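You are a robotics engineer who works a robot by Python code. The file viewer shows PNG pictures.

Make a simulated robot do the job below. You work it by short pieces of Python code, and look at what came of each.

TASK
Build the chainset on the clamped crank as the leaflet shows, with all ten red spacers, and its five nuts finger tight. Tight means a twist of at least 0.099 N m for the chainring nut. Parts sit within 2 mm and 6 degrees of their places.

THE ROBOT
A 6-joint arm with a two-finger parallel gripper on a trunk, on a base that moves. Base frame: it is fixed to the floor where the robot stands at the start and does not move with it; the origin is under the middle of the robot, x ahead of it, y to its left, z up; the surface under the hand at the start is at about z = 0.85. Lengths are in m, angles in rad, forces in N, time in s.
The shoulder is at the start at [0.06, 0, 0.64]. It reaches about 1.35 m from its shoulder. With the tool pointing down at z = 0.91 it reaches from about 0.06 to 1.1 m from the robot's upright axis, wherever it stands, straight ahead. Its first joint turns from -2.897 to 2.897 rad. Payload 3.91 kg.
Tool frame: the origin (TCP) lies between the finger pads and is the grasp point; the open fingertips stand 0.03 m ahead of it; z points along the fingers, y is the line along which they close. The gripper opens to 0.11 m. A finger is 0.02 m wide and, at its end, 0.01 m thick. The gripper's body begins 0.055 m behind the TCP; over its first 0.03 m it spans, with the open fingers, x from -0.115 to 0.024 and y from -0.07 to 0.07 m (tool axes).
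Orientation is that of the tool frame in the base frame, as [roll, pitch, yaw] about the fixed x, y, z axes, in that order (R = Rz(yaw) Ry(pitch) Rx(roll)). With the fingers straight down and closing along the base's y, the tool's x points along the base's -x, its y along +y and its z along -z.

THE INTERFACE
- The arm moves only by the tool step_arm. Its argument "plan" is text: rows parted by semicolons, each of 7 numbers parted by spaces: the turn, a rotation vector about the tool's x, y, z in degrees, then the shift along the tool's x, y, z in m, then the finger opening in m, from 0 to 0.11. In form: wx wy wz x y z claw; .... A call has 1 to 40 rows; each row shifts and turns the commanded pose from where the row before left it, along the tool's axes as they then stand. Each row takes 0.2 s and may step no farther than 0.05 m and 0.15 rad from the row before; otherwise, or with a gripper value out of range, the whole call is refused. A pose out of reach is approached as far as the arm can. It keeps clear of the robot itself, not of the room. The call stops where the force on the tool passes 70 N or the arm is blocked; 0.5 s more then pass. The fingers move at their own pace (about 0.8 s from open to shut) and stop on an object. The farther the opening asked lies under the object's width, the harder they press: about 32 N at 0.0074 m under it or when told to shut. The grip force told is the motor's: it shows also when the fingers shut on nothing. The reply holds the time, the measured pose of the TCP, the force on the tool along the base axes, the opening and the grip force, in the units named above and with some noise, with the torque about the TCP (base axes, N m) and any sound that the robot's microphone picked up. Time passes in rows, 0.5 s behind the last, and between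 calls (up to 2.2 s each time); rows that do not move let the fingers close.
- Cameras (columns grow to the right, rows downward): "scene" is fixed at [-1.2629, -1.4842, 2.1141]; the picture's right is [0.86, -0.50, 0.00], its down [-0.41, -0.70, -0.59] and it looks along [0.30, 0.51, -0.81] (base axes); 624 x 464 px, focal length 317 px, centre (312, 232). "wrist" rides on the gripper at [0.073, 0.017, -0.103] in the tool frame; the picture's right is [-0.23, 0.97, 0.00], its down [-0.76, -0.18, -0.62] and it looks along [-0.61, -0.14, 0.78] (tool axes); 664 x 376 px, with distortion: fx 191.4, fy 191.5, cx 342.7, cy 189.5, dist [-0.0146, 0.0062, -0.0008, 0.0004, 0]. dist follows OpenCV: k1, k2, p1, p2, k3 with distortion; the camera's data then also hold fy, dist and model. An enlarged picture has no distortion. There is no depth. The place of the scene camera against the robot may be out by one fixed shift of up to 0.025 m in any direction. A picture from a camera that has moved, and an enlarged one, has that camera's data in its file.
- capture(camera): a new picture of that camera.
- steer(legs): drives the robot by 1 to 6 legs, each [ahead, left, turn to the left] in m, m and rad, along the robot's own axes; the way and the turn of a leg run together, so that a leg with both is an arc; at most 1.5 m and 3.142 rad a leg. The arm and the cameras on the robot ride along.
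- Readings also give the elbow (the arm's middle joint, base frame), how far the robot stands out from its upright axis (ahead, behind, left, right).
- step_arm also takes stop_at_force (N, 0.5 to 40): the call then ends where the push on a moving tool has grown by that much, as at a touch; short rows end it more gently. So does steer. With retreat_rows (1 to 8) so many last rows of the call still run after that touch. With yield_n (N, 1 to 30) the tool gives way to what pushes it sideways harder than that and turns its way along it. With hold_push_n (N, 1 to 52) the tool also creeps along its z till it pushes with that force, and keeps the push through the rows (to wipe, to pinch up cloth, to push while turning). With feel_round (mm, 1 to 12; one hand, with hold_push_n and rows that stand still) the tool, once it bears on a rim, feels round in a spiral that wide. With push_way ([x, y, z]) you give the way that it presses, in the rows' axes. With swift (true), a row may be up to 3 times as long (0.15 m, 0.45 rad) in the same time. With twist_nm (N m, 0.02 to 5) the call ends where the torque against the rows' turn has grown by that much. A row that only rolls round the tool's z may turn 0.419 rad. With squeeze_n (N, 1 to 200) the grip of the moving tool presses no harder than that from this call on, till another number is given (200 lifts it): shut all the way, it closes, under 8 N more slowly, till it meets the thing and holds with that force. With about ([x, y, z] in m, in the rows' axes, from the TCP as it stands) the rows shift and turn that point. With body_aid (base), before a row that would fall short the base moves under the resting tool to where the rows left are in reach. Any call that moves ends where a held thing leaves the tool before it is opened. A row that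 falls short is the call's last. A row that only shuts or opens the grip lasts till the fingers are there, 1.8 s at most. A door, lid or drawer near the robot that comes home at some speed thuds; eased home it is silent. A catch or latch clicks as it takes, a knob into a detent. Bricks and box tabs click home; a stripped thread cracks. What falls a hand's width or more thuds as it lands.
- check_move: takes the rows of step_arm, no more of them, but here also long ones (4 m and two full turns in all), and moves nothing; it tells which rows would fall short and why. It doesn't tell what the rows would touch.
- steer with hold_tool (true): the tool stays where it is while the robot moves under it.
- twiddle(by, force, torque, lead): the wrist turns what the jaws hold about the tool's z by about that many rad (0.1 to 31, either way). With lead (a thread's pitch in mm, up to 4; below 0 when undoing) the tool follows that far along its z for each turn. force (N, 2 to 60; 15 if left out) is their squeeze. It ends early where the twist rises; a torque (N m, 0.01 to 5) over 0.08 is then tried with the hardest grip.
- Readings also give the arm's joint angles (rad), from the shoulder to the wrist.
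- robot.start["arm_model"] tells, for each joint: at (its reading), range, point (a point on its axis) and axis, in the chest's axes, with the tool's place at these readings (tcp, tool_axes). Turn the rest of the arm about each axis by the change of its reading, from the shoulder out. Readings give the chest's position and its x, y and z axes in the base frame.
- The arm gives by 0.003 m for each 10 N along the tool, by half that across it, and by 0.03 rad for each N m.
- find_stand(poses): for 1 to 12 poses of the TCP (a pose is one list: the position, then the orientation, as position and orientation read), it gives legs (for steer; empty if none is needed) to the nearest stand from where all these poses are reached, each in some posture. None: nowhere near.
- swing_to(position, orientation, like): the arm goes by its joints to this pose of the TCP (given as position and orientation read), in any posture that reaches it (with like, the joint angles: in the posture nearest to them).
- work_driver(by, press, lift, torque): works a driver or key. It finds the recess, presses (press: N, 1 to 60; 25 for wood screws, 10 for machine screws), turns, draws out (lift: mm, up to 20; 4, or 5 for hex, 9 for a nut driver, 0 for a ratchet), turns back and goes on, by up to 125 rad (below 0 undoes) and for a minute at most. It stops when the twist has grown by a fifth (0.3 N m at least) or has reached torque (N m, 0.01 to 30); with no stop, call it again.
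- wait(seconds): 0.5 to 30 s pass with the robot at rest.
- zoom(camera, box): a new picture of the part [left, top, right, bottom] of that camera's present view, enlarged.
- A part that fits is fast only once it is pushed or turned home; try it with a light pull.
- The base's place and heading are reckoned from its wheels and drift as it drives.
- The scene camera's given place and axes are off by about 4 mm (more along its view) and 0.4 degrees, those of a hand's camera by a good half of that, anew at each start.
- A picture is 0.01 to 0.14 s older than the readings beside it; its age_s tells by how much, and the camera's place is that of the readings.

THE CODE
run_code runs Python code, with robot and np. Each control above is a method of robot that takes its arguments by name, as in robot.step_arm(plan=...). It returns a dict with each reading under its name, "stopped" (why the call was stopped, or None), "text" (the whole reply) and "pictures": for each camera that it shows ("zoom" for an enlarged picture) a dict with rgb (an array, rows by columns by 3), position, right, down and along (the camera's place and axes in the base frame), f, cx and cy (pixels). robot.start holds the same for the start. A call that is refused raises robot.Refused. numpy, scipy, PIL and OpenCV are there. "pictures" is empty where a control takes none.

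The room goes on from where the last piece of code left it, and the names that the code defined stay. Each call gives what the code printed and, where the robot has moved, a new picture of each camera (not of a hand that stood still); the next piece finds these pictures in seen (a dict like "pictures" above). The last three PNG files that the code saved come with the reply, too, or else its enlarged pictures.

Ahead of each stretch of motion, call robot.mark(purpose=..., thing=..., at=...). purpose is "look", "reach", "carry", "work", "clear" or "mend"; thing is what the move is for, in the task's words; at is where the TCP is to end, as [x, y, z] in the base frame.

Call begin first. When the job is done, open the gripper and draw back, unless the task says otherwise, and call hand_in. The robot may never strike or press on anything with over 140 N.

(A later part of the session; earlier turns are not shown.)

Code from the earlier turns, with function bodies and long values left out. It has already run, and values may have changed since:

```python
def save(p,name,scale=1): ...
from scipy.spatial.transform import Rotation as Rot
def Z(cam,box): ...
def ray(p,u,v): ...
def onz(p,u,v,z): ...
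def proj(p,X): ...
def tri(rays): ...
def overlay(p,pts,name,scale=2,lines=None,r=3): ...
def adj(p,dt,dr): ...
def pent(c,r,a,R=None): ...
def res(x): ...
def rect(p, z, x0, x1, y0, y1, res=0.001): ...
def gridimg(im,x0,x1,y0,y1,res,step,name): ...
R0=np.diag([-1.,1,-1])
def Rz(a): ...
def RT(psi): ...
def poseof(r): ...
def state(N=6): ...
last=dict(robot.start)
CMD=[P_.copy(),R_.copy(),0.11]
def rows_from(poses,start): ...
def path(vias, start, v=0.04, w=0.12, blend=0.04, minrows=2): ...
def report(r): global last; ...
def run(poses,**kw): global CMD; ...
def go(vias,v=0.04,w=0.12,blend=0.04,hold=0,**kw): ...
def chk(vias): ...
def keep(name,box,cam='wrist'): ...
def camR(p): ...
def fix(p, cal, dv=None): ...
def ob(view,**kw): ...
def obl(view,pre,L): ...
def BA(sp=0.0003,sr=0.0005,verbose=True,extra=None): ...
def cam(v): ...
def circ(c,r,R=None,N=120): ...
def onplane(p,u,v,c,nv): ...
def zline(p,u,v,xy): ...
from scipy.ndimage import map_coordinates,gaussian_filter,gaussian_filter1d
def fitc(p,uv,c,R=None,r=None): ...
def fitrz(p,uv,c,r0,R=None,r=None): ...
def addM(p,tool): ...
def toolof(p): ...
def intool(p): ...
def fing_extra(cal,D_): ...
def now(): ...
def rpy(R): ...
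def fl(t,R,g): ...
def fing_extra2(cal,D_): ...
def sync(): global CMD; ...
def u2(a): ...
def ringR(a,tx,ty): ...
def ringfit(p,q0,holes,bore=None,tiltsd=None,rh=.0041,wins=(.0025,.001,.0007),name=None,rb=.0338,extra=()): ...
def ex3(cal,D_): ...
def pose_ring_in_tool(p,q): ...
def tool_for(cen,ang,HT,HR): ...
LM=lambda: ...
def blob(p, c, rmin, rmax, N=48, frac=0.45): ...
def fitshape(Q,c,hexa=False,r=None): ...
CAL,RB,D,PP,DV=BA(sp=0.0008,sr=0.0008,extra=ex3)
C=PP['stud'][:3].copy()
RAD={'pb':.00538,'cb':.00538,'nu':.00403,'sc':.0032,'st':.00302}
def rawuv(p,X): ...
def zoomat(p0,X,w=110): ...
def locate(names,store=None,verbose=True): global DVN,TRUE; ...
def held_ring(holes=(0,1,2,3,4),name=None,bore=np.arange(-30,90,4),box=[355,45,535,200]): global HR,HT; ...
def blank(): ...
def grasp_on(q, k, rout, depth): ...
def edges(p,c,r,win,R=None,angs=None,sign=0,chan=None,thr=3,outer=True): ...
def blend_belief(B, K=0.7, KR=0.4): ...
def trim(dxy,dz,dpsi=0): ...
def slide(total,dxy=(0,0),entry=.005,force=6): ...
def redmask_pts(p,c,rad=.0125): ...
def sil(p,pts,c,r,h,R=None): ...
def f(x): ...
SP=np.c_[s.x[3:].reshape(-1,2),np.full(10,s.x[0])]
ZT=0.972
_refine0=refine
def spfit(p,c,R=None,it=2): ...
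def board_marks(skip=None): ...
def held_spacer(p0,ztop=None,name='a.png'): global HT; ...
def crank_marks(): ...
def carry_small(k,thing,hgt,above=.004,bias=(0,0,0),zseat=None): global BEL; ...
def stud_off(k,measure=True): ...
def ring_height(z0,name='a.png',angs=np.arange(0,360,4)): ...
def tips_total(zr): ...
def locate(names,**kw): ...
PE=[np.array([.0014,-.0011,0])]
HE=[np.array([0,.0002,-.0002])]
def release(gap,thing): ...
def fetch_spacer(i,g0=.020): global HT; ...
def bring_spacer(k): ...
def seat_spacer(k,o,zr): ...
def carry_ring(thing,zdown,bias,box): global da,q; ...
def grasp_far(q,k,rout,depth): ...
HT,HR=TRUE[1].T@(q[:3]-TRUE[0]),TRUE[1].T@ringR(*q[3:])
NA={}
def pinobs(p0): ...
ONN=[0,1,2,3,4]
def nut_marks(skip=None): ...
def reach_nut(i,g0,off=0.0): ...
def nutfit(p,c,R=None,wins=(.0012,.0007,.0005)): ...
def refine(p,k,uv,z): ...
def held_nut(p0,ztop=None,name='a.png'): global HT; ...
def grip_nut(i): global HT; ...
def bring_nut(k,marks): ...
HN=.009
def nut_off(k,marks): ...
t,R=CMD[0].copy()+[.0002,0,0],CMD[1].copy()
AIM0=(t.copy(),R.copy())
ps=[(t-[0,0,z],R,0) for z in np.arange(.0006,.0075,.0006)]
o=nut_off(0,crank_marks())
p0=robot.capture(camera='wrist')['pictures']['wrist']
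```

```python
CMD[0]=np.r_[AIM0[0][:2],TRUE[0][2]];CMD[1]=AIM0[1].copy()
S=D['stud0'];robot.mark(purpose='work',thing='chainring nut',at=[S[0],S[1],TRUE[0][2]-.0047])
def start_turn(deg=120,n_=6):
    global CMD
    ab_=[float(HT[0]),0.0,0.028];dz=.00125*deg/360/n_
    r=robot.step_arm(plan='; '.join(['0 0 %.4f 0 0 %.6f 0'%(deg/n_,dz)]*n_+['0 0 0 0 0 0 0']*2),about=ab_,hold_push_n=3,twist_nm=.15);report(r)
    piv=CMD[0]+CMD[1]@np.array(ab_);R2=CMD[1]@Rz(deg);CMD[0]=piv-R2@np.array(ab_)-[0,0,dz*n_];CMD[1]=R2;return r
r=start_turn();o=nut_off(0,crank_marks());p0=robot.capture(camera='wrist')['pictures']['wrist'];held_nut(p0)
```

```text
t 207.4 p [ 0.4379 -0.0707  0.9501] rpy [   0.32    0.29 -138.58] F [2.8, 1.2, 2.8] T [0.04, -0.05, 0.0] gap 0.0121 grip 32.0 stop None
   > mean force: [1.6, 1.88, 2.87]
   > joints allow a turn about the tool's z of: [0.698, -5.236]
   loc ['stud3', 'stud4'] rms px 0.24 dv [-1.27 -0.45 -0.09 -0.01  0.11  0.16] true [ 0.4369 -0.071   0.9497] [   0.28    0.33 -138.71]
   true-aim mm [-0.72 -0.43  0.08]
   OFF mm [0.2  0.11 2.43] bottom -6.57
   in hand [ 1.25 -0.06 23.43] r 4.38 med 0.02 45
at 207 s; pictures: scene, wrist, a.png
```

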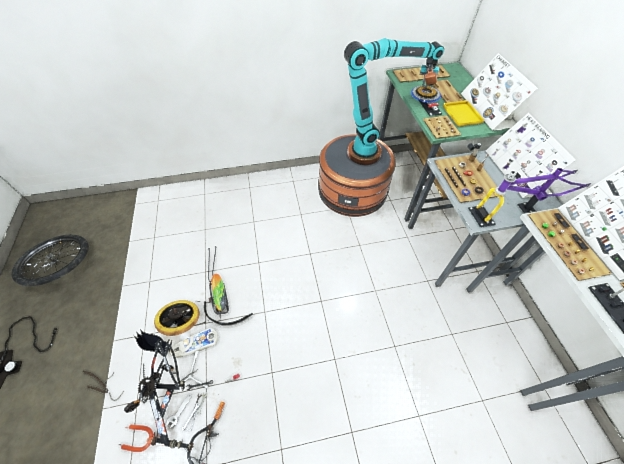

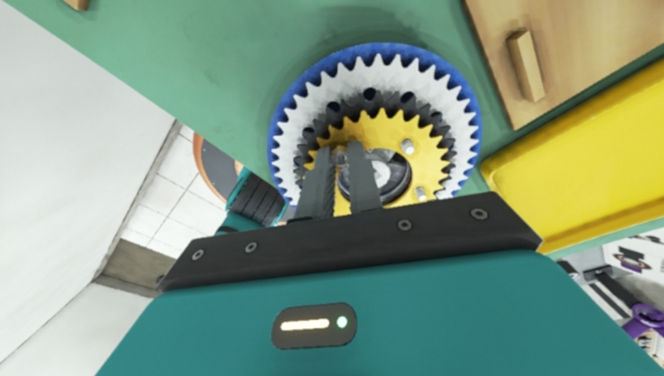

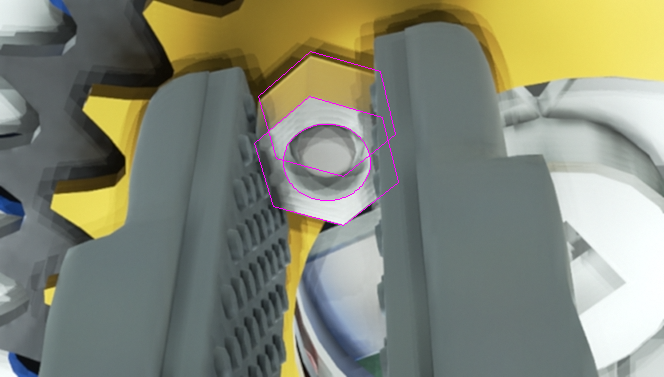

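```python
def regrip(k,off,back=120):
    S=D['stud%d'%k];top=(TRUE[0]+TRUE[1]@HT)[2]
    CMD[0][2]=TRUE[0][2]-.0009
    t,R=CMD[0].copy(),CMD[1].copy();g=np.r_[S[:2]-off,top+.0255];R2=R@Rz(-back)
    n_=int(np.ceil(back/20.01));ps=[(t,R,.021)]+[(t+(g-t)*min(1,(i+1)/3),R@Rz(-back*(i+1)/n_),.021) for i in range(n_)]
    # shift and roll together need small turn steps
    ps=[(t,R,.021)]+path([(g,R@Rz(-16),.021)],[t,R,.021],v=.002,w=.14)
    rest=back-16;n_=int(np.ceil(rest/22));ps+=[(g,R@Rz(-16-rest*(i+1)/n_),.021) for i in range(n_)]+[(g,R2,.021)]
    r=run(ps);locate(crank_marks());print('   TCP off stud mm',((TRUE[0]-S)*1000).round(2));return r
r=regrip(0,np.array([-.00085,-.0003]))
assert np.linalg.norm((TRUE[0]-D['stud0'])[:2])<.0012
r=robot.twiddle(by=28,force=15,torque=.2,lead=1.25);report(r);print(r['text'])
locate(crank_marks())
```

```text
t 210.4 p [ 0.4384 -0.0688  0.9527] rpy [  0.15   0.06 -18.25] F [0.1, 0.3, -0.2] T [-0.02, 0.01, -0.01] gap 0.0209 grip 0.0 stop None
   > joints allow a turn about the tool's z of: [2.793, -3.142]
   meas-cmd mm [-0.25  1.12  0.91] deg [0.16 0.01 0.25]
   loc ['stud1', 'stud2', 'stud3', 'pb2', 'pb3', 'cb0', 'cb1', 'scrE'] rms px 0.36 dv [-0.44  0.52 -0.44 -0.81 -1.47  0.27] true [ 0.4381 -0.0706  0.952 ] [  0.08   0.03 -18.2 ]
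   true-aim mm [-0.6  -0.63  0.2 ]
   TCP off stud mm [ 0.25 -0.33 28.14]
t 275.4 p [ 0.4391 -0.0684  0.9497] rpy [   0.61   -0.46 -159.03] F [0.4, -0.5, 0.7] T [0.0, 0.02, -0.01] gap 0.0216 grip 0.0 stop None
   > mean force: [-0.07, -0.28, -0.29]
   > fingers rolled: 21.293
   > strokes: 8
time: 275.4
position: [0.4391, -0.0684, 0.9497]
orientation: [3.131, 0.008, 0.366]
ft_force: [0.4, -0.5, 0.7]
mean force: [-0.07, -0.28, -0.29]
wrist_torque: [0.0, 0.02, -0.01]
finger_gap: 0.0216
grip_force: 0.0
joint angles: [0.173, -0.354, 0.0, 2.114, -0.012, 1.381, 2.606]
elbow: [-0.0979, 0.0259, 1.2117]
robot x, y, heading: [0.0002, -0.0013, 0.0]
stands out: [0.539, 0.305, 0.305, 0.305]
chest position: [0.0601, 0.0006, 0.6391]
chest axes: [[1.0, 0.0, -0.0013], [0.0, 1.0, 0.0001], [0.0013, -0.0001, 1.0]]
fingers rolled: 21.293
strokes: 8
   loc ['stud0', 'stud1', 'stud3', 'stud4', 'pb3', 'cb1'] rms px 0.43 dv [-2.03 -0.33 -0.64  1.1   0.65 -0.77] true [ 0.4376 -0.0695  0.949 ] [   0.64   -0.33 -159.1 ]
   true-aim mm [-1.03  0.41 -2.79]
at 275 s; pictures: scene, wrist, 1379_zoom.png, 1380_zoom.png, 1381_zoom.png
```

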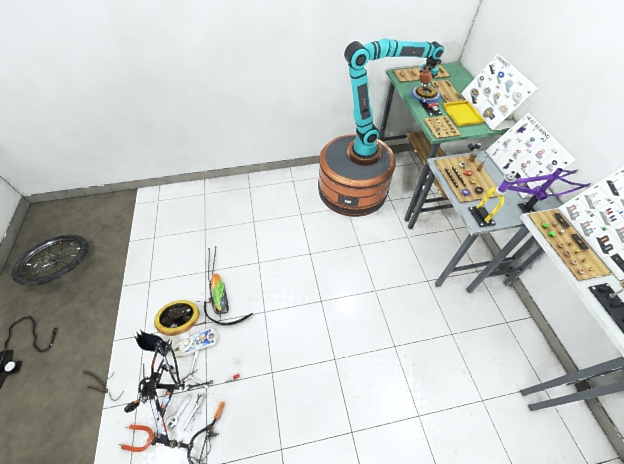

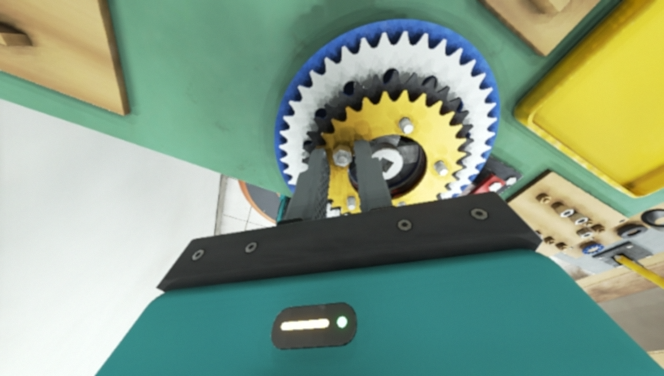

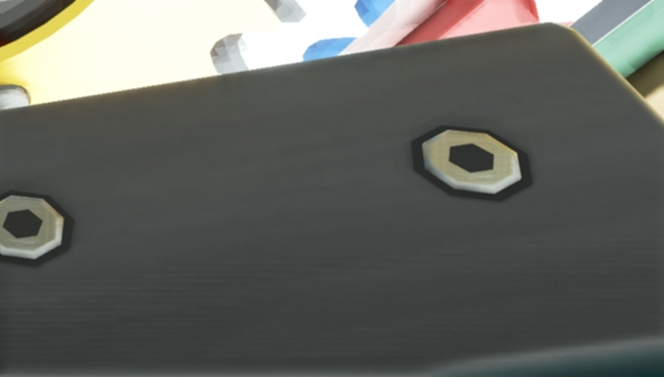

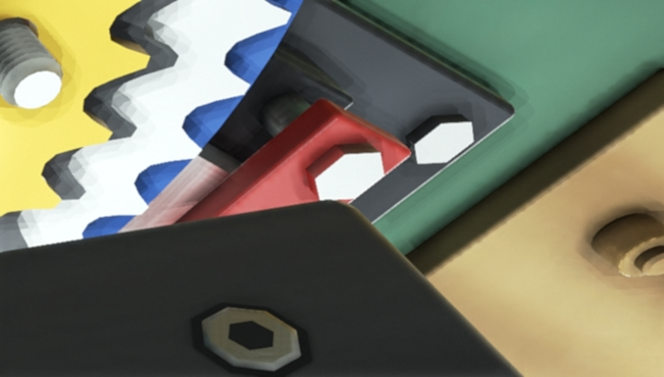

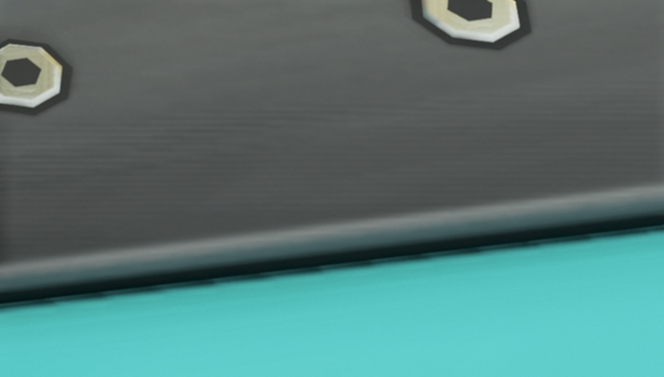

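```python
print({k:v for k,v in r.items() if k not in('pictures','text')})
p0=robot.capture(camera='wrist')['pictures']['wrist'];S=D['stud0']
pc=fix(zoomat(p0,S,w=70),CAL,DVN)
overlay(pc,[],'a.png',lines=[circ(S,.003),circ(S-[0,0,.002],.00755),circ(S-[0,0,.011],.00755)])
save(Z('scene',[418,82,442,100]),'b.png')
```

```text
{'stopped': None, 'time': 275.4, 'position': [0.4391, -0.0684, 0.9497], 'orientation': [3.131, 0.008, 0.366], 'ft_force': [0.4, -0.5, 0.7], 'mean force': [-0.07, -0.28, -0.29], 'wrist_torque': [0.0, 0.02, -0.01], 'finger_gap': 0.0216, 'grip_force': 0.0, 'joint angles': [0.173, -0.354, 0.0, 2.114, -0.012, 1.381, 2.606], 'elbow': [-0.0979, 0.0259, 1.2117], 'robot x, y, heading': [0.0002, -0.0013, 0.0], 'stands out': [0.539, 0.305, 0.305, 0.305], 'chest position': [0.0601, 0.0006, 0.6391], 'chest axes': [[1.0, 0.0, -0.0013], [0.0, 1.0, 0.0001], [0.0013, -0.0001, 1.0]], 'fingers rolled': 21.293, 'strokes': 8}
at 275 s; pictures: a.png, b.png
```

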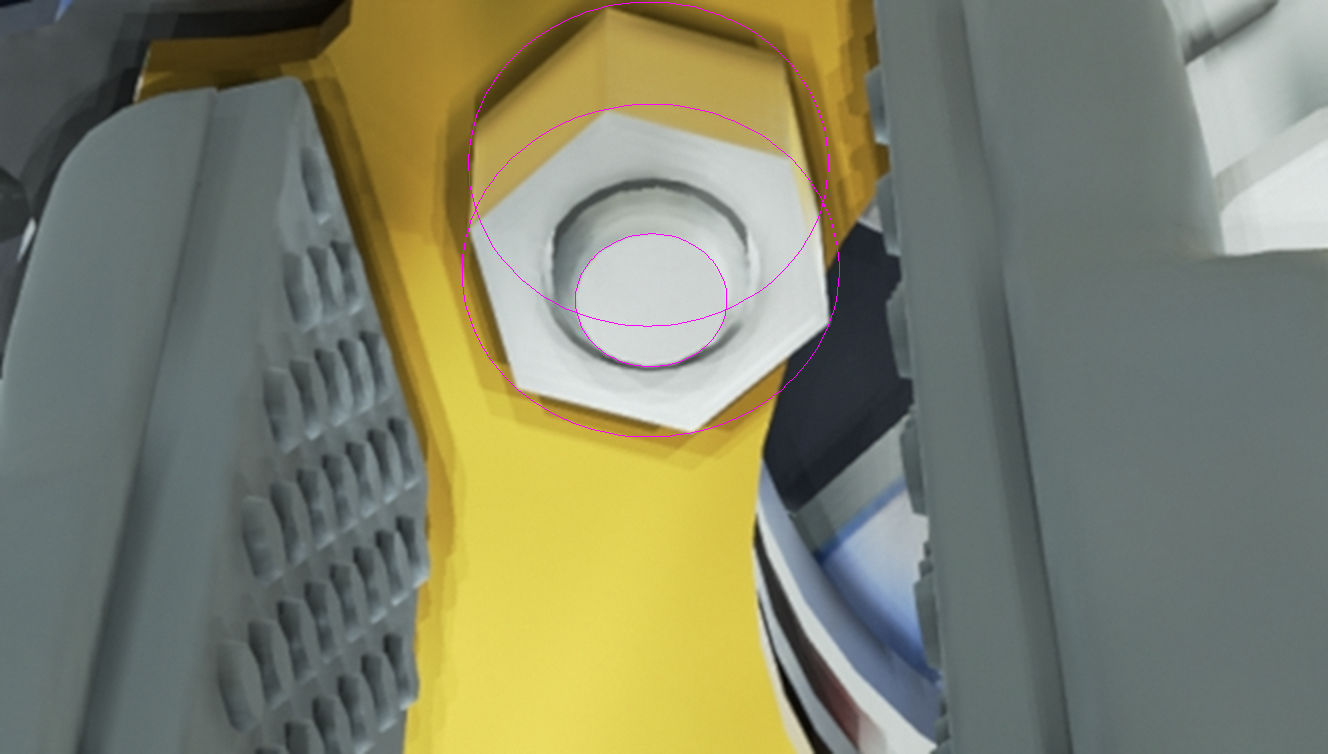

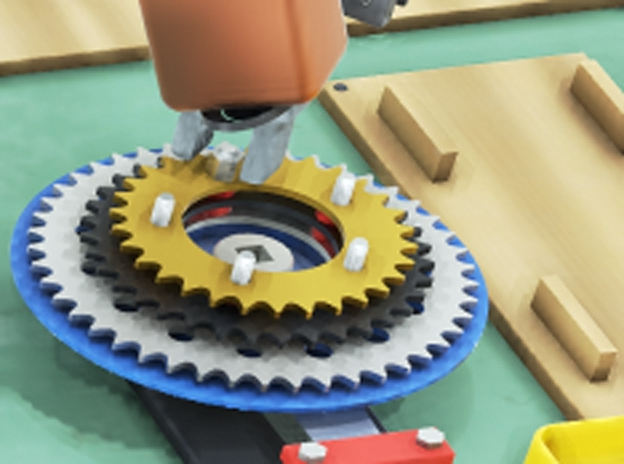

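```python
r=robot.twiddle(by=5,force=15,torque=.2,lead=1.25);report(r);print(r['joint angles'])
p0=locate(crank_marks());pc=fix(zoomat(p0,S,w=70),CAL,DVN)
overlay(pc,[],'a.png',scale=1,lines=[circ(S,.003),circ(S-[0,0,.002],.00755),circ(S-[0,0,.011],.00755)])
```

```text
t 300.8 p [ 0.4401 -0.0703  0.9483] rpy [ -0.32  -1.2  -84.49] F [-0.1, -0.2, -0.4] T [0.01, 0.02, -0.01] gap 0.0208 grip 0.1 stop None
   > mean force: [-0.23, -0.1, -0.3]
   > fingers rolled: 4.992
   > strokes: 3
[0.171, -0.353, 0.0, 2.114, -0.023, 1.381, 1.306]
   loc ['stud0', 'stud1'] rms px 0.17 dv [-1.   -0.49  0.29 -0.07  0.05 -0.22] true [ 0.4382 -0.0707  0.9489] [ -0.29  -1.21 -84.34]
   true-aim mm [-0.45 -0.83 -2.85]
at 301 s; pictures: scene, wrist, a.png
```

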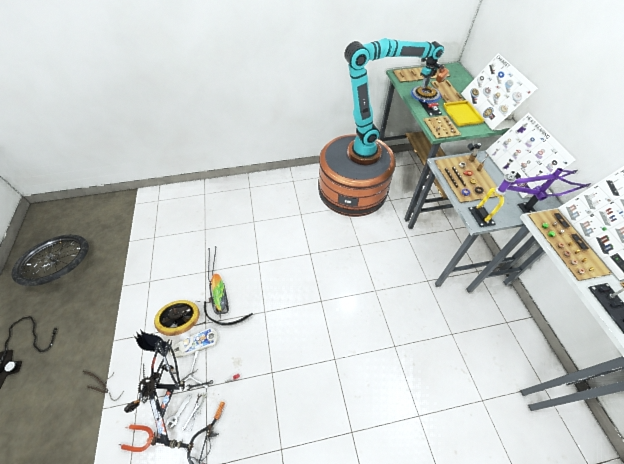

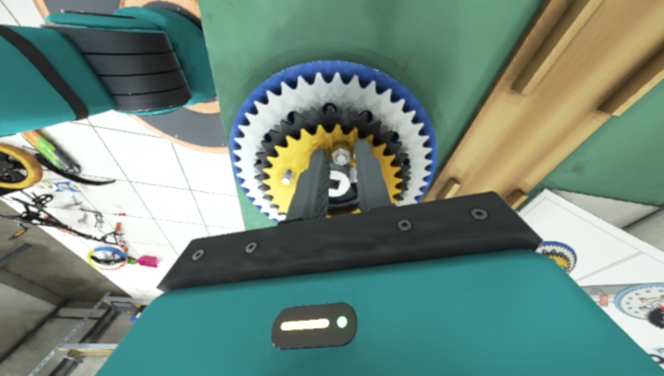

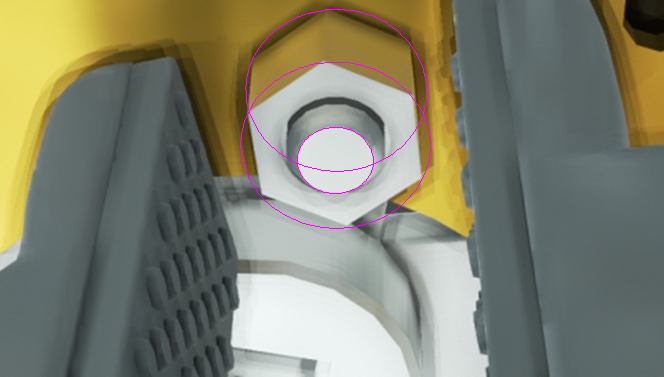

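```python
def nut_state(k,p0=None,name='a.png',z0=-.002):
    p0=p0 or robot.capture(camera='wrist')['pictures']['wrist'];S=D['stud%d'%k]
    pc=fix(zoomat(p0,S,w=80),CAL,DVN)
    o=_refine0(pc,'stud',proj(pc,S),S[2]);tip=o[3] if o is not None and o[2]<.0001 and abs(o[1]-.003)<.0003 and np.linalg.norm(o[3]-S)<.0012 else S
    c=tip+[0,0,z0];img=gaussian_filter(np.asarray(pc['rgb']).astype(float),(.7,.7,0))
    gx=np.gradient(img,axis=1);gy=np.gradient(img,axis=0)
    def score(z,a,ap=.0065):
        sc=0
        for j in range(6):
            nn=u2(a+60*j);tt=u2(a+60*j+90);P=tip+[0,0,z]+nn*ap+np.outer(np.linspace(-.003,.003,15),tt);uv=proj(pc,P)-.5
            d=uv[-1]-uv[0];d/=np.linalg.norm(d)
            g=np.stack([map_coordinates(gx[...,ch],uv[:,::-1].T,order=1)*d[1]-map_coordinates(gy[...,ch],uv[:,::-1].T,order=1)*d[0] for ch in range(3)],1)
            sc+=np.sqrt(np.linalg.norm(g.mean(0)))
        return sc
    best=max((score(z,a),z,a) for z in np.arange(z0-.002,z0+.00201,.0002) for a in np.arange(0,60,2))
    best=max((score(z,a),z,a) for z in best[1]+np.arange(-.0003,.00031,.00005) for a in best[2]+np.arange(-2,2.1,.5))
    _,z,a=best;hx=[tip+[0,0,z]+u2(a+30+60*j)*.0075 for j in range(7)]
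    if name:overlay(pc,[],name,scale=2,lines=[circ(tip,.003),hx,[h-[0,0,.009] for h in hx]])
    print('   nut',k,'top rel tip mm',round(z*1000,2),'flats at',round(a%60,1),'tipfound',tip is not S,'fingers at',round((rpy(TRUE[1])[2]+90)%60,1));return z,a
nut_state(0,p0)
save(Z('scene',[422,85,436,96]),'b.png')
```

```text
nut 0 top rel tip mm -2.3 flats at 59.5 tipfound True fingers at 5.7
at 301 s; pictures: a.png, b.png
```

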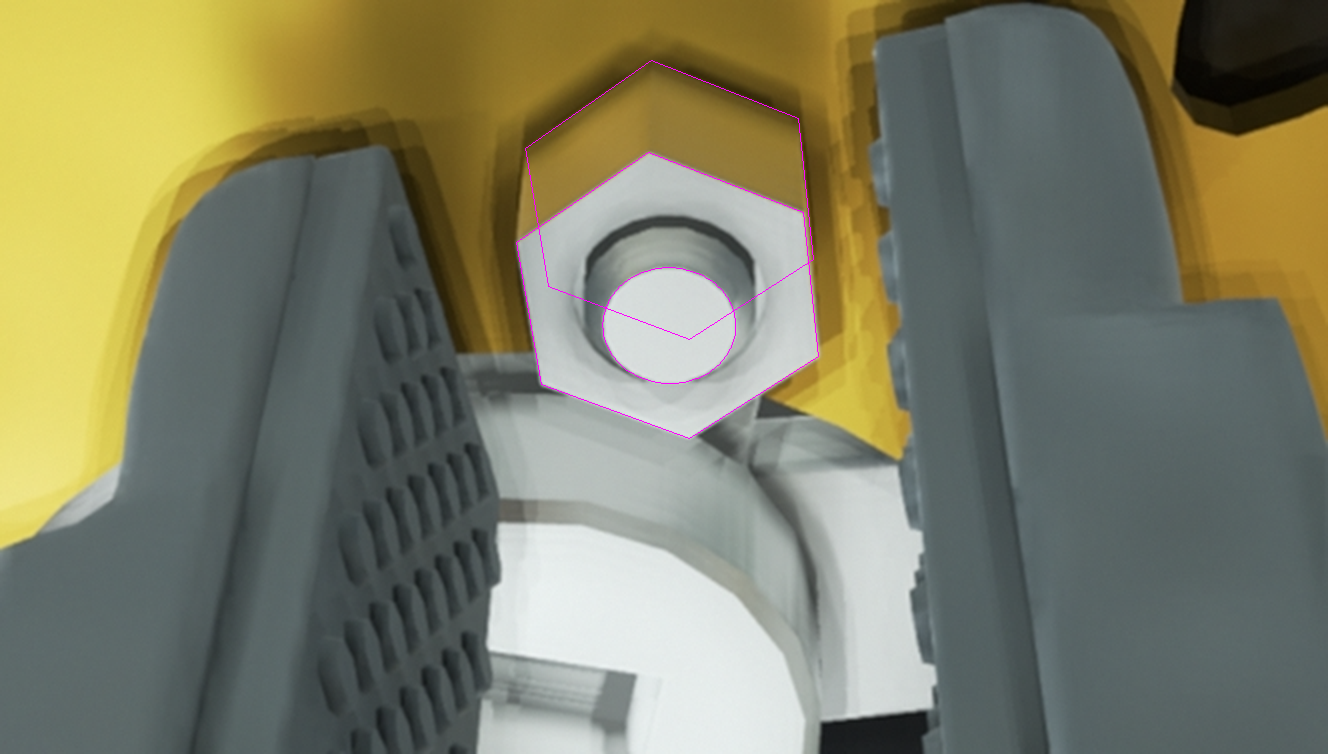

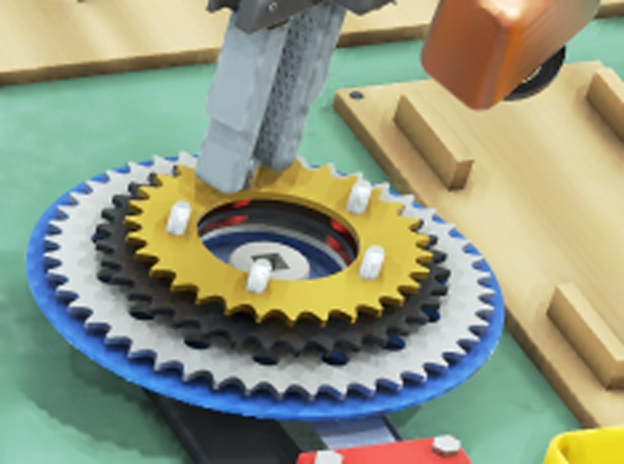

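```python
CMD[0],CMD[1],CMD[2]=TRUE[0].copy(),TRUE[1].copy(),.021
CMD[1]=Rot.from_rotvec(.35*Rot.from_matrix(RT(rpy(TRUE[1])[2])@TRUE[1].T).as_rotvec()).as_matrix()@TRUE[1]
g=np.r_[S[:2],.9462];Rg=RT(-90.5)
r=run(path([(g,Rg,.019)],CMD,v=.002,w=.06)+[(g,Rg,.019),(g,Rg,0),(g,Rg,0),(g,Rg,0)]);locate(crank_marks())
def twist(deg,n_,lim=.2,lead=.00125):
    t,R=CMD[0].copy(),CMD[1].copy();y0=rpy(poseof(last)[1])[2]
    r=robot.step_arm(plan='; '.join(['0 0 %.4f 0 0 %.6f 0'%(deg/n_,lead*deg/360/n_)]*n_+['0 0 0 0 0 0 0']*2),twist_nm=lim);report(r)
    did=deg if not r['stopped'] else (y0-rpy(poseof(r)[1])[2]+20)%360-20
    CMD[0]=t-[0,0,lead*did/360];CMD[1]=R@Rz(did);print('   turned',round(did,1));return r,did
r,did=twist(57,38)
```

```text
t 303.1 p [ 0.4412 -0.0694  0.9467] rpy [ -0.15  -0.74 -90.39] F [0.9, -0.2, -0.1] T [-0.06, 0.01, 0.0] gap 0.0124 grip 31.9 stop None
   > mean force: [0.13, -0.85, 0.23]
   > joints allow a turn about the tool's z of: [1.571, -4.363]
   meas-cmd mm [3.4  0.82 0.5 ] deg [-0.74  0.15  0.11]
   loc ['stud0', 'stud1', 'stud4'] rms px 0.21 dv [-0.46 -1.11  0.45 -0.13  0.18  0.36] true [ 0.438  -0.0706  0.9464] [ -0.29  -0.66 -90.56]
   true-aim mm [ 0.22 -0.36  0.19]
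t 305.0 p [ 0.4411 -0.0693  0.9467] rpy [ -0.09  -0.74 -95.37] F [0.0, -1.1, 0.2] T [0.01, 0.07, 0.05] gap 0.0124 grip 31.6 stop stopped in row 4: the torque grew by the amount asked; the commanded pose is now the measured one
   > joints allow a turn about the tool's z of: [1.396, -4.363]
   > stopped in row 4: the torque grew by the amount asked; the commanded pose is now the measured one
   turned 5.0
at 305 s; pictures: scene, wrist, 1411_zoom.png, 1412_zoom.png, 1413_zoom.png
```

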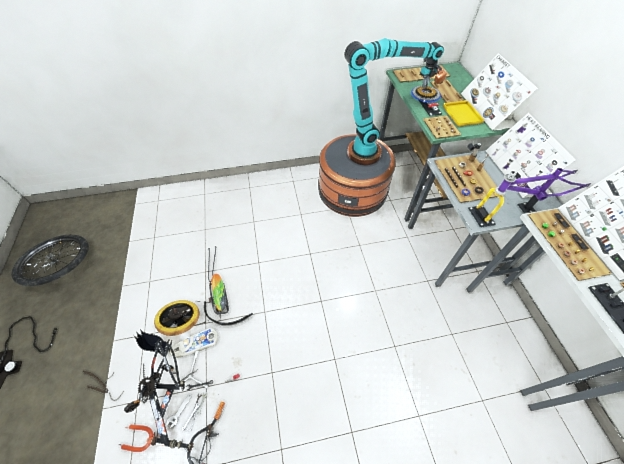

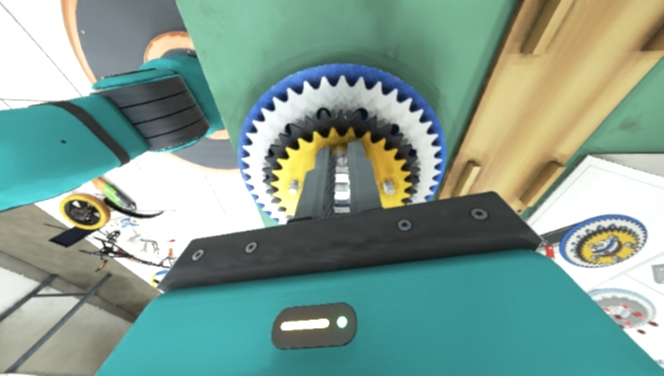

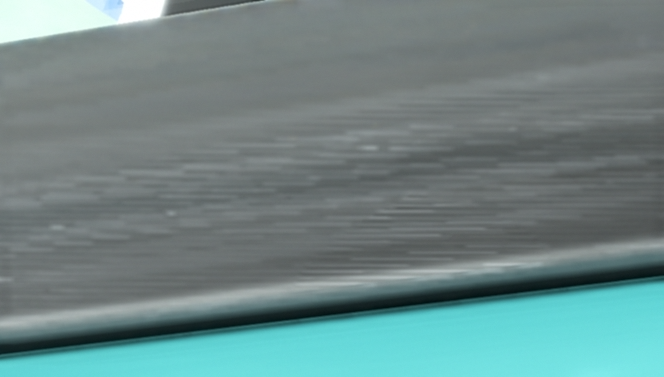

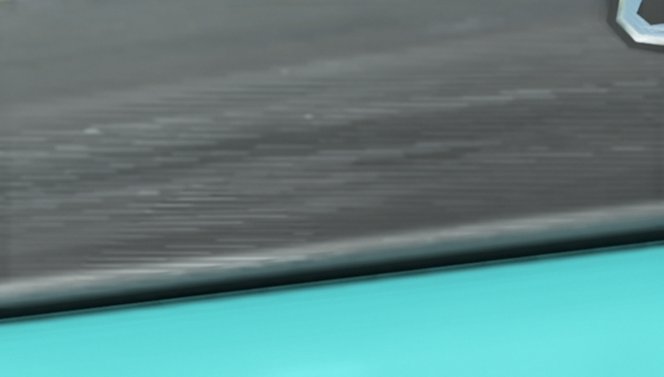

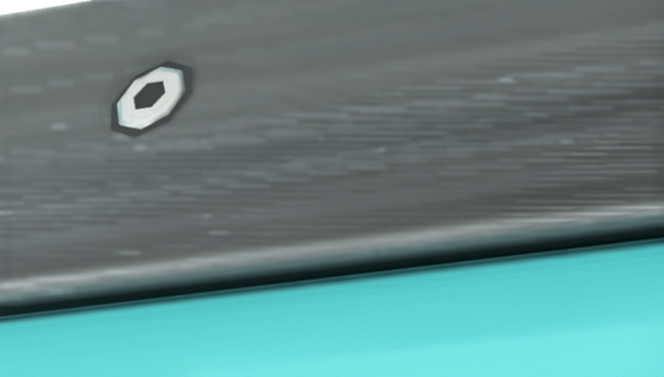

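```python
p0=locate(crank_marks());nut_state(0,p0)
print(r['text'])
```

```text
loc ['stud0', 'stud1', 'stud4'] rms px 0.28 dv [-0.25 -0.1   0.13  0.08  0.35  0.11] true [ 0.4378 -0.0704  0.9464] [  0.02  -0.7  -95.29]
   true-aim mm [ 0.02 -0.2   0.24]
   nut 0 top rel tip mm -2.3 flats at 55.0 tipfound True fingers at 54.7
time: 305.0
position: [0.4411, -0.0693, 0.9467]
orientation: [-3.14, 0.013, 1.477]
ft_force: [0.0, -1.1, 0.2]
wrist_torque: [0.01, 0.07, 0.05]
finger_gap: 0.0124
grip_force: 31.6
joint angles: [0.175, -0.354, 0.0, 2.117, -0.014, 1.377, 1.491]
elbow: [-0.0984, 0.0326, 1.2106]
joints allow a turn about the tool's z of: [1.396, -4.363]
robot x, y, heading: [0.0002, -0.0013, 0.0]
stands out: [0.497, 0.305, 0.305, 0.305]
chest position: [0.0601, 0.0005, 0.6391]
chest axes: [[1.0, 0.0, -0.0013], [0.0, 1.0, 0.0002], [0.0013, -0.0002, 1.0]]
stopped in row 4: the torque grew by the amount asked; the commanded pose is now the measured one
at 305 s; pictures: a.png
```

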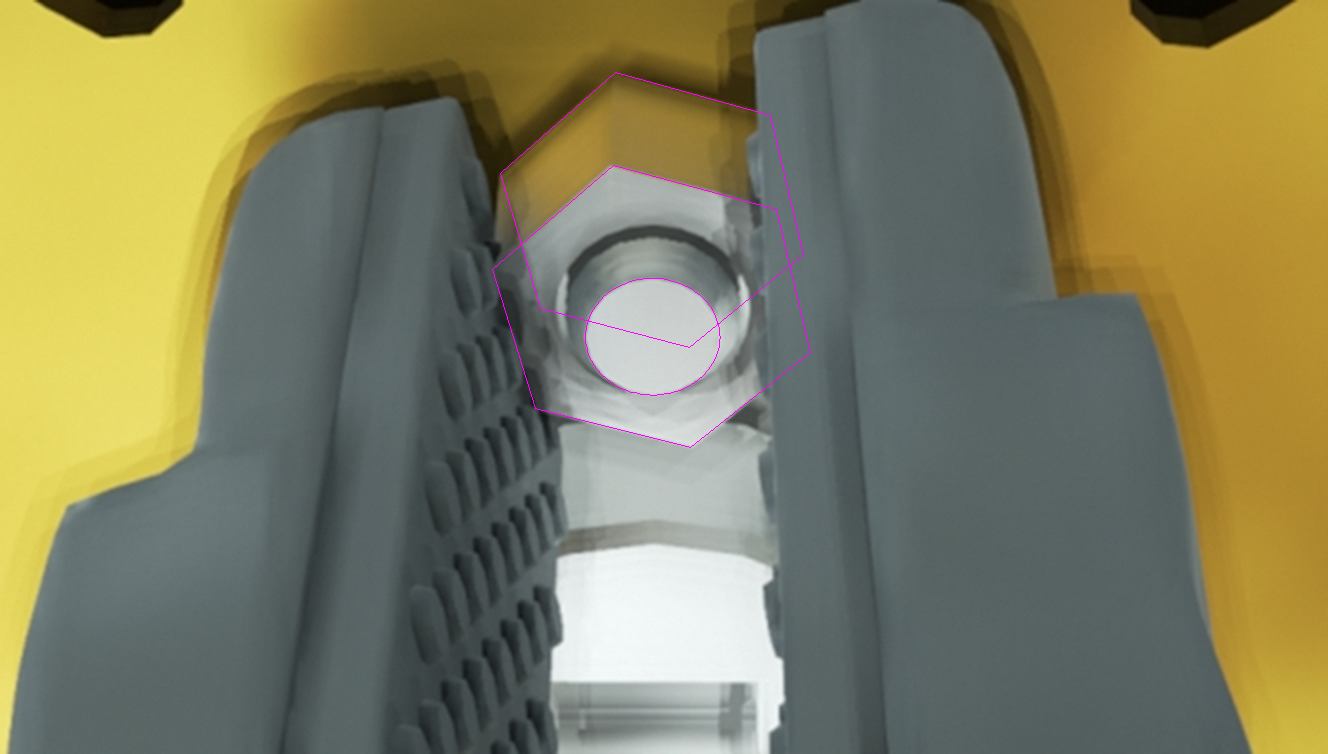

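```python
CMD[0],CMD[1]=TRUE[0].copy(),TRUE[1].copy()
def fetch_nut(i,off=0.0,tol=(.0008,.0016,.001)):
    t,R=CMD[0].copy(),CMD[1].copy();Rn=RT(NA[i]+60-90)
    want=D['nut%d'%i]+[0,0,.031-.0062]+Rn[:,0]*off;g=want-PB
    robot.mark(purpose='reach',thing='chainring nut',at=want.tolist())
    hov=.010 if i<3 else .016
    r=go([(np.r_[t[:2],ZT+.005],R,.021),(np.r_[g[:2],.96],Rn,.022),(g+[0,0,hov+.006],Rn,.022),(g+[0,0,hov],Rn,.022)],v=.035,blend=[.012,.03,.003],hold=2)
    assert not r['stopped']
    locate(nut_marks());e=TRUE[0]-CMD[0]
    CMD[1]=Rot.from_rotvec(.5*Rot.from_matrix(TRUE[1]@CMD[1].T).as_rotvec()).as_matrix()@CMD[1]
    CMD[0]=CMD[0]+.7*e
    r=run(path([(want,Rn,.020)],CMD,v=.005)+[(want,Rn,.020)]*2,stop_at_force=5);assert not r['stopped']
    p0=locate(nut_marks());e=TRUE[0]-want;print('   grasp error (tool axes) mm',(Rn.T@e*1000).round(2));save(zoomat(p0,D['nut%d'%i],w=90),'c.png')
PB=np.array([.001,-.001,0])
r=release(.021,'chainring nut');fetch_nut(1)
grip_nut(1);HE[:]=[np.array([-.0012,.0006,.0003])]*2;o=bring_nut(2,crank_marks())
```

```text
t 305.6 p [ 0.4398 -0.0693  0.9458] rpy [ -0.21  -0.86 -95.14] F [1.0, 0.4, 0.2] T [0.01, -0.01, -0.01] gap 0.021 grip 0.2 stop None
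   > mean force: [0.16, -0.46, 0.11]
   > joints allow a turn about the tool's z of: [1.396, -4.363]
   meas-cmd mm [ 1.97  1.12 -0.63] deg [-0.14  0.24  0.14]
t 309.5 p [ 0.3691 -0.3858  0.9087] rpy [  0.03   0.17 -18.25] F [-0.3, 0.2, 1.0] T [0.0, -0.03, 0.02] gap 0.021 grip 0.0 stop None
   > mean force: [0.61, 0.08, -0.31]
   > joints allow a turn about the tool's z of: [3.491, -2.443]
   meas-cmd mm [ 2.05 -0.51 -0.07] deg [0.09 0.15 0.25]
   loc ['pb2', 'pb3', 'scrD', 'nut1', 'nut2', 'nut3', 'nut4', 'pn3', 'pn4', 'pn7', 'pn8', 'pn9'] rms px 1.33 dv [ 0.16 -0.92  0.61 -2.04 -0.76 -1.33] true [ 0.3683 -0.3862  0.9083] [  0.19   0.1  -18.26]
   true-aim mm [ 1.2  -0.86 -0.44]
t 311.9 p [ 0.3699 -0.3864  0.8981] rpy [  0.09  -0.11 -18.14] F [0.7, -0.6, 0.5] T [0.03, -0.01, -0.01] gap 0.0202 grip 0.0 stop None
   > mean force: [0.06, 0.05, -0.06]
   > joints allow a turn about the tool's z of: [3.491, -2.443]
   meas-cmd mm [ 1.85 -0.11 -0.67] deg [ 0.05 -0.14  0.36]
   loc ['pb2', 'pb3', 'scrD', 'nut1', 'nut2', 'nut3', 'nut4', 'pn3', 'pn4', 'pn7', 'pn8', 'pn9'] rms px 1.25 dv [ 0.05 -0.51  0.3  -0.86 -1.34 -0.22] true [ 0.3685 -0.3861  0.8981] [  0.11  -0.25 -18.29]
   true-aim mm [ 0.41  0.18 -0.69]
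   grasp error (tool axes) mm [-0.33  0.3   0.69]
t 312.8 p [ 0.3697 -0.3848  0.8972] rpy [  0.09   0.   -18.14] F [-0.9, -0.3, 0.7] T [0.02, -0.01, 0.0] gap 0.0122 grip 32.2 stop None
   > mean force: [0.07, 0.38, -0.06]
   > joints allow a turn about the tool's z of: [3.491, -2.443]
   meas-cmd mm [ 1.65  1.49 -1.57] deg [ 0.09 -0.03  0.36]
   loc ['pb2', 'pb3', 'scrD', 'nut2', 'nut3', 'nut4', 'pn3', 'pn4', 'pn7', 'pn8', 'pn9'] rms px 1.18 dv [ 0.14 -0.35  0.3  -1.23 -1.05 -0.32] true [ 0.3682 -0.3854  0.8984] [  0.11  -0.17 -18.29]
   true-aim mm [ 0.17  0.89 -0.4 ]
   in hand [ 0.53 -0.07 24.4 ] r 4.34 med 0.03 45
t 315.9 p [ 0.3922 -0.1322  0.9617] rpy [ -0.15  -0.11 -18.66] F [0.1, 0.0, -0.2] T [-0.01, 0.04, 0.04] gap 0.0122 grip 31.7 stop None
   > mean force: [0.48, -0.27, -0.32]
   > joints allow a turn about the tool's z of: [2.967, -2.793]
   meas-cmd mm [ 1.32  4.47 -0.21] deg [-0.18 -0.06 -0.16]
   loc ['stud0', 'stud1', 'stud4', 'pb2', 'pb3', 'cb0', 'cb1', 'scrA', 'scrE'] rms px 0.29 dv [ 0.39 -1.25 -0.01 -1.   -2.39  2.49] true [ 0.391  -0.1335  0.9612] [ -0.2   -0.11 -18.7 ]
   true-aim mm [ 0.13  3.13 -0.72]
   in hand [ 0.52 -0.08 24.4 ] r 4.37 med 0.02 45
   OFF mm [ 1.36  2.43 12.98]
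at 316 s; pictures: scene, wrist, c.png, b.png, a.png
```

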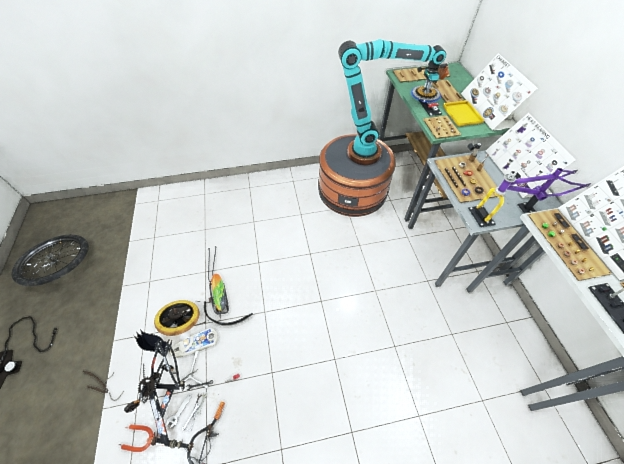

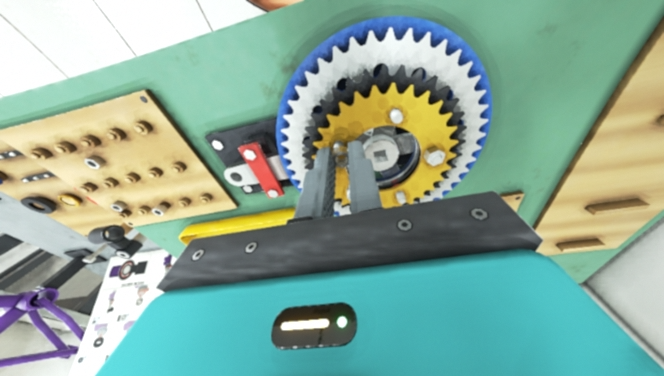

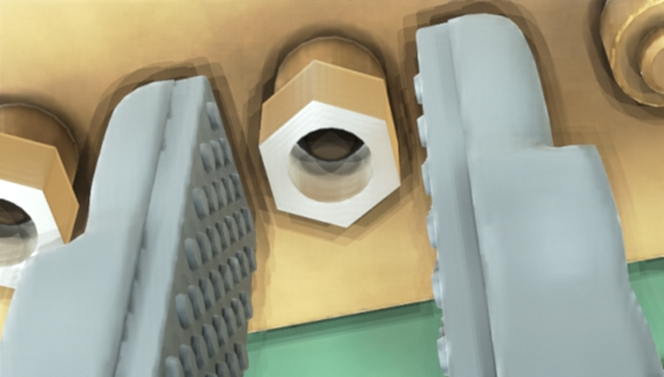

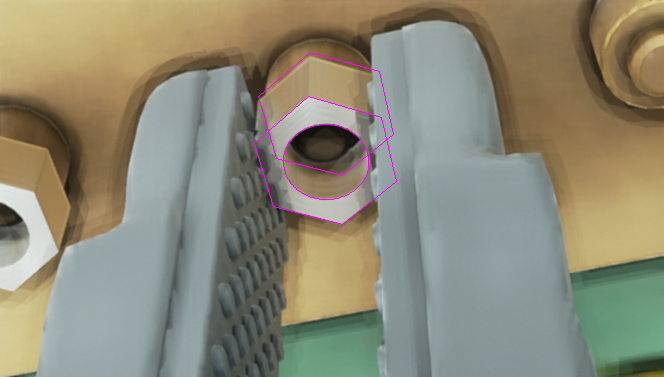

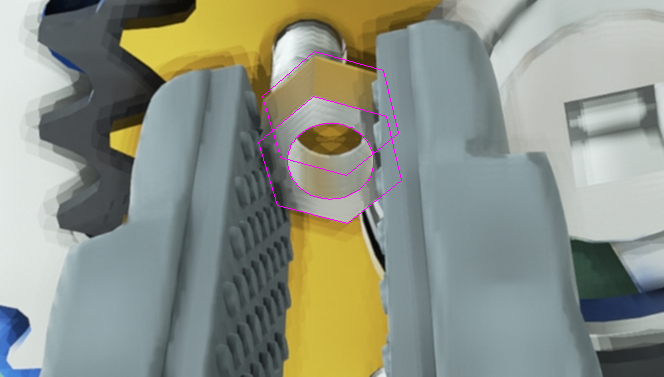

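```python
def set_nut(k,o):
    global AIM0
    mk=crank_marks()
    for it in range(3):
        if np.linalg.norm(o[:2])<.0009:break
        trim(-.65*o[:2],-np.clip((o[2]-HN-.002)*.8,0,.003));o=nut_off(k,mk)
    assert np.linalg.norm(o[:2])<.001
    t,R=CMD[0].copy()-np.r_[.45*o[:2],0],CMD[1].copy();AIM0=(t.copy(),R.copy());b=o[2]-HN
    zs=list(np.arange(.0008,b+.0045,.001));zs+=list(np.arange(zs[-1]+.0006,b+.0092,.0006))
    ps=[(t-[0,0,z],R,0) for z in zs]
    r=run(ps+[ps[-1]]*2,stop_at_force=4);assert r['stopped']
    CMD[0]=np.r_[t[:2],r['position'][2]];CMD[1]=R;o=nut_off(k,mk);CMD[0][2]=TRUE[0][2]
    assert -.0078<o[2]-HN<-.0048
    set_nut.off=(TRUE[0]-CMD[0])[:2];z0=o[2]
    S=D['stud%d'%k];robot.mark(purpose='work',thing='chainring nut',at=[S[0],S[1],.9465])
    r=start_turn();o=nut_off(k,mk);print('   sank mm',round((z0-o[2])*1000,2));set_nut.off=(set_nut.off+(TRUE[0]-CMD[0])[:2])/2
    p0=robot.capture(camera='wrist')['pictures']['wrist'];held_nut(p0)
set_nut(2,o);print(set_nut.off)
```

```text
t 316.7 p [ 0.3928 -0.1358  0.9609] rpy [ -0.15  -0.11 -18.54] F [-0.2, 0.0, 0.4] T [-0.01, -0.01, 0.02] gap 0.0122 grip 31.8 stop None
   > mean force: [-0.16, -0.14, -0.34]
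   > joints allow a turn about the tool's z of: [2.967, -2.793]
   meas-cmd mm [2.8  2.45 0.57] deg [-0.18 -0.06 -0.04]
   loc ['stud0', 'stud1', 'stud3', 'stud4', 'pb2', 'pb3', 'cb0', 'cb1', 'scrA', 'scrE'] rms px 0.63 dv [-0.41 -0.7   0.    0.03 -2.32 -0.15] true [ 0.3903 -0.1365  0.9602] [ -0.21  -0.12 -18.68]
   true-aim mm [ 0.35  1.76 -0.11]
   OFF mm [ 0.69 -0.54 12.01] bottom 3.01
t 318.6 p [ 0.3901 -0.1362  0.9558] rpy [ -0.09  -0.11 -18.54] F [1.2, 2.2, -1.1] T [0.09, -0.06, 0.0] gap 0.0122 grip 31.5 stop stopped in row 7: the force on the tool changed by as much as was asked; the commanded pose now lies on the row's line, as far along as the tool got
   > joints allow a turn about the tool's z of: [2.967, -2.793]
   > stopped in row 7: the force on the tool changed by as much as was asked; the commanded pose now lies on the row's line, as far along as the tool got
   meas-cmd mm [0. 0. 0.] deg [0. 0. 0.]
   loc ['stud0', 'stud1', 'stud4', 'pb2', 'pb3', 'cb0', 'cb1', 'scrA', 'scrE'] rms px 0.27 dv [-1.08  0.76 -0.33 -0.92  0.05  1.07] true [ 0.3896 -0.1367  0.9561] [ -0.08  -0.14 -18.68]
   true-aim mm [-0.1   1.27  0.28]
   OFF mm [-0.04 -0.73  7.87] bottom -1.13
Traceback (most recent call last):
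  File "code83", line 19, in <module>
    set_nut(2,o);print(set_nut.off)
    ~~~~~~~^^^^^
  File "code83", line 14, in set_nut
    assert -.0078<o[2]-HN<-.0048
           ^^^^^^^^^^^^^^^^^^^^^
AssertionError
at 319 s; pictures: scene, wrist, 1519_zoom.png, 1520_zoom.png, 1521_zoom.png
```

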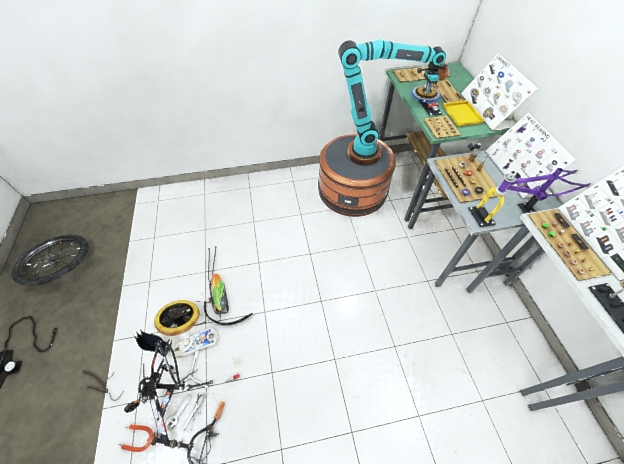

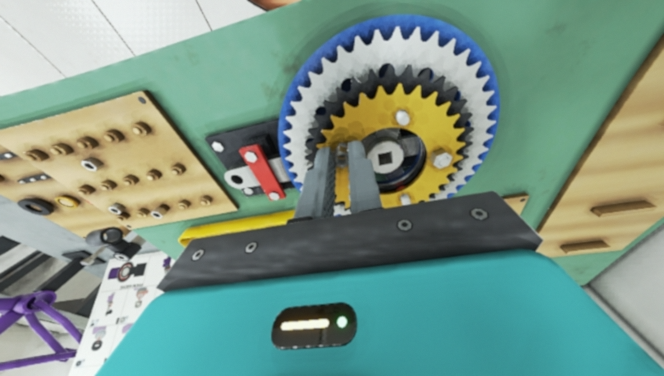

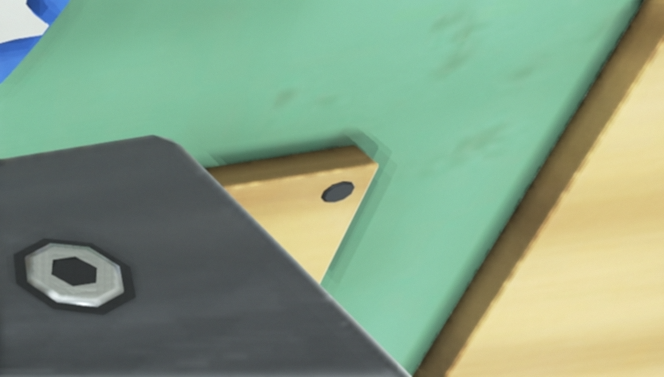

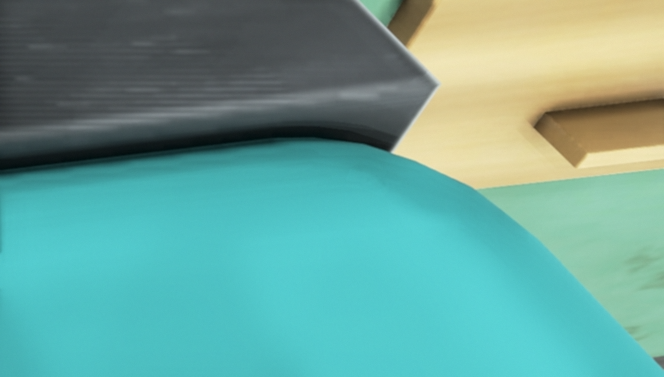

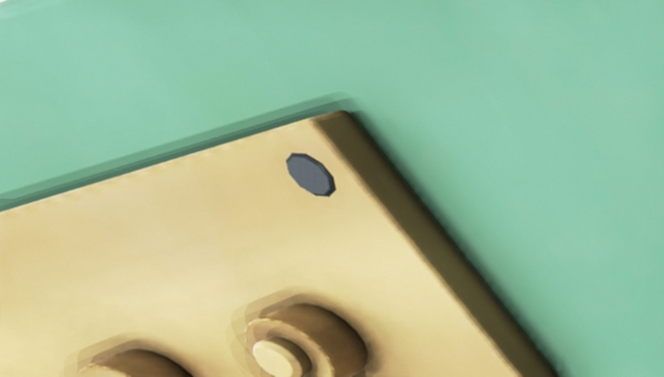

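```python
def down_to_thread(k,o,dxy):
    mk=crank_marks()
    t,R=CMD[0].copy()+np.r_[dxy,0],CMD[1].copy();b=o[2]-HN
    zs=[0,0]+list(np.arange(.0008,b+.0045,.001));zs+=list(np.arange(zs[-1]+.0006,b+.0095,.0006))
    ps=[(t-[0,0,z],R,0) for z in zs]
    r=run(ps+[ps[-1]]*2,stop_at_force=6);assert r['stopped']
    CMD[0]=np.r_[t[:2],r['position'][2]];CMD[1]=R;o=nut_off(k,mk);CMD[0][2]=TRUE[0][2];return o
def first_turn(k,o):
    assert -.0078<o[2]-HN<-.0048
    first_turn.off=(TRUE[0]-CMD[0])[:2];z0=o[2]
    S=D['stud%d'%k];robot.mark(purpose='work',thing='chainring nut',at=[S[0],S[1],.9465])
    r=start_turn();o=nut_off(k,crank_marks());print('   sank mm',round((z0-o[2])*1000,2));first_turn.off=(first_turn.off+(TRUE[0]-CMD[0])[:2])/2
    p0=robot.capture(camera='wrist')['pictures']['wrist'];held_nut(p0)
o=TRUE[0]+TRUE[1]@HT-D['stud2']
o=down_to_thread(2,o,[.0002,.0008]);first_turn(2,o);print(first_turn.off)
```

```text
t 322.1 p [ 0.3911 -0.1359  0.951 ] rpy [ -0.09  -0.11 -18.54] F [1.7, 1.4, 0.0] T [0.08, 0.0, 0.0] gap 0.0122 grip 32.1 stop stopped in row 15: the force on the tool changed by as much as was asked; the commanded pose now lies on the row's line, as far along as the tool got
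   > joints allow a turn about the tool's z of: [2.967, -2.793]
   > stopped in row 15: the force on the tool changed by as much as was asked; the commanded pose now lies on the row's line, as far along as the tool got
   meas-cmd mm [0. 0. 0.] deg [0. 0. 0.]
   loc ['stud0', 'stud1', 'pb2', 'pb3', 'cb0', 'cb1', 'scrA', 'scrE'] rms px 0.24 dv [-0.13  0.44  0.31  0.14 -1.46 -0.12] true [ 0.3897 -0.136   0.9512] [ -0.09  -0.11 -18.67]
   true-aim mm [-0.21  1.17  0.18]
   OFF mm [ 0.04 -0.04  2.97] bottom -6.03
t 324.2 p [ 0.3907 -0.1355  0.9502] rpy [   0.09    0.11 -138.92] F [1.6, 1.5, 3.3] T [0.03, -0.01, 0.0] gap 0.0122 grip 32.5 stop None
   > mean force: [1.31, 1.49, 2.95]
   > joints allow a turn about the tool's z of: [0.873, -4.887]
   loc ['stud0', 'stud1', 'stud3', 'stud4', 'pb3', 'cb0', 'cb1'] rms px 0.37 dv [-1.09 -0.12 -1.22  0.67  0.4  -0.51] true [ 0.3886 -0.1364  0.9506] [   0.21    0.16 -138.96]
   true-aim mm [-0.38  1.02 -0.16]
   OFF mm [-0.08 -0.02  2.4 ] bottom -6.6
   sank mm 0.57
   in hand [ 0.68 -0.01 24.4 ] r 4.35 med 0.02 45
[-0.0003  0.0011]
at 324 s; pictures: scene, wrist, a.png
```

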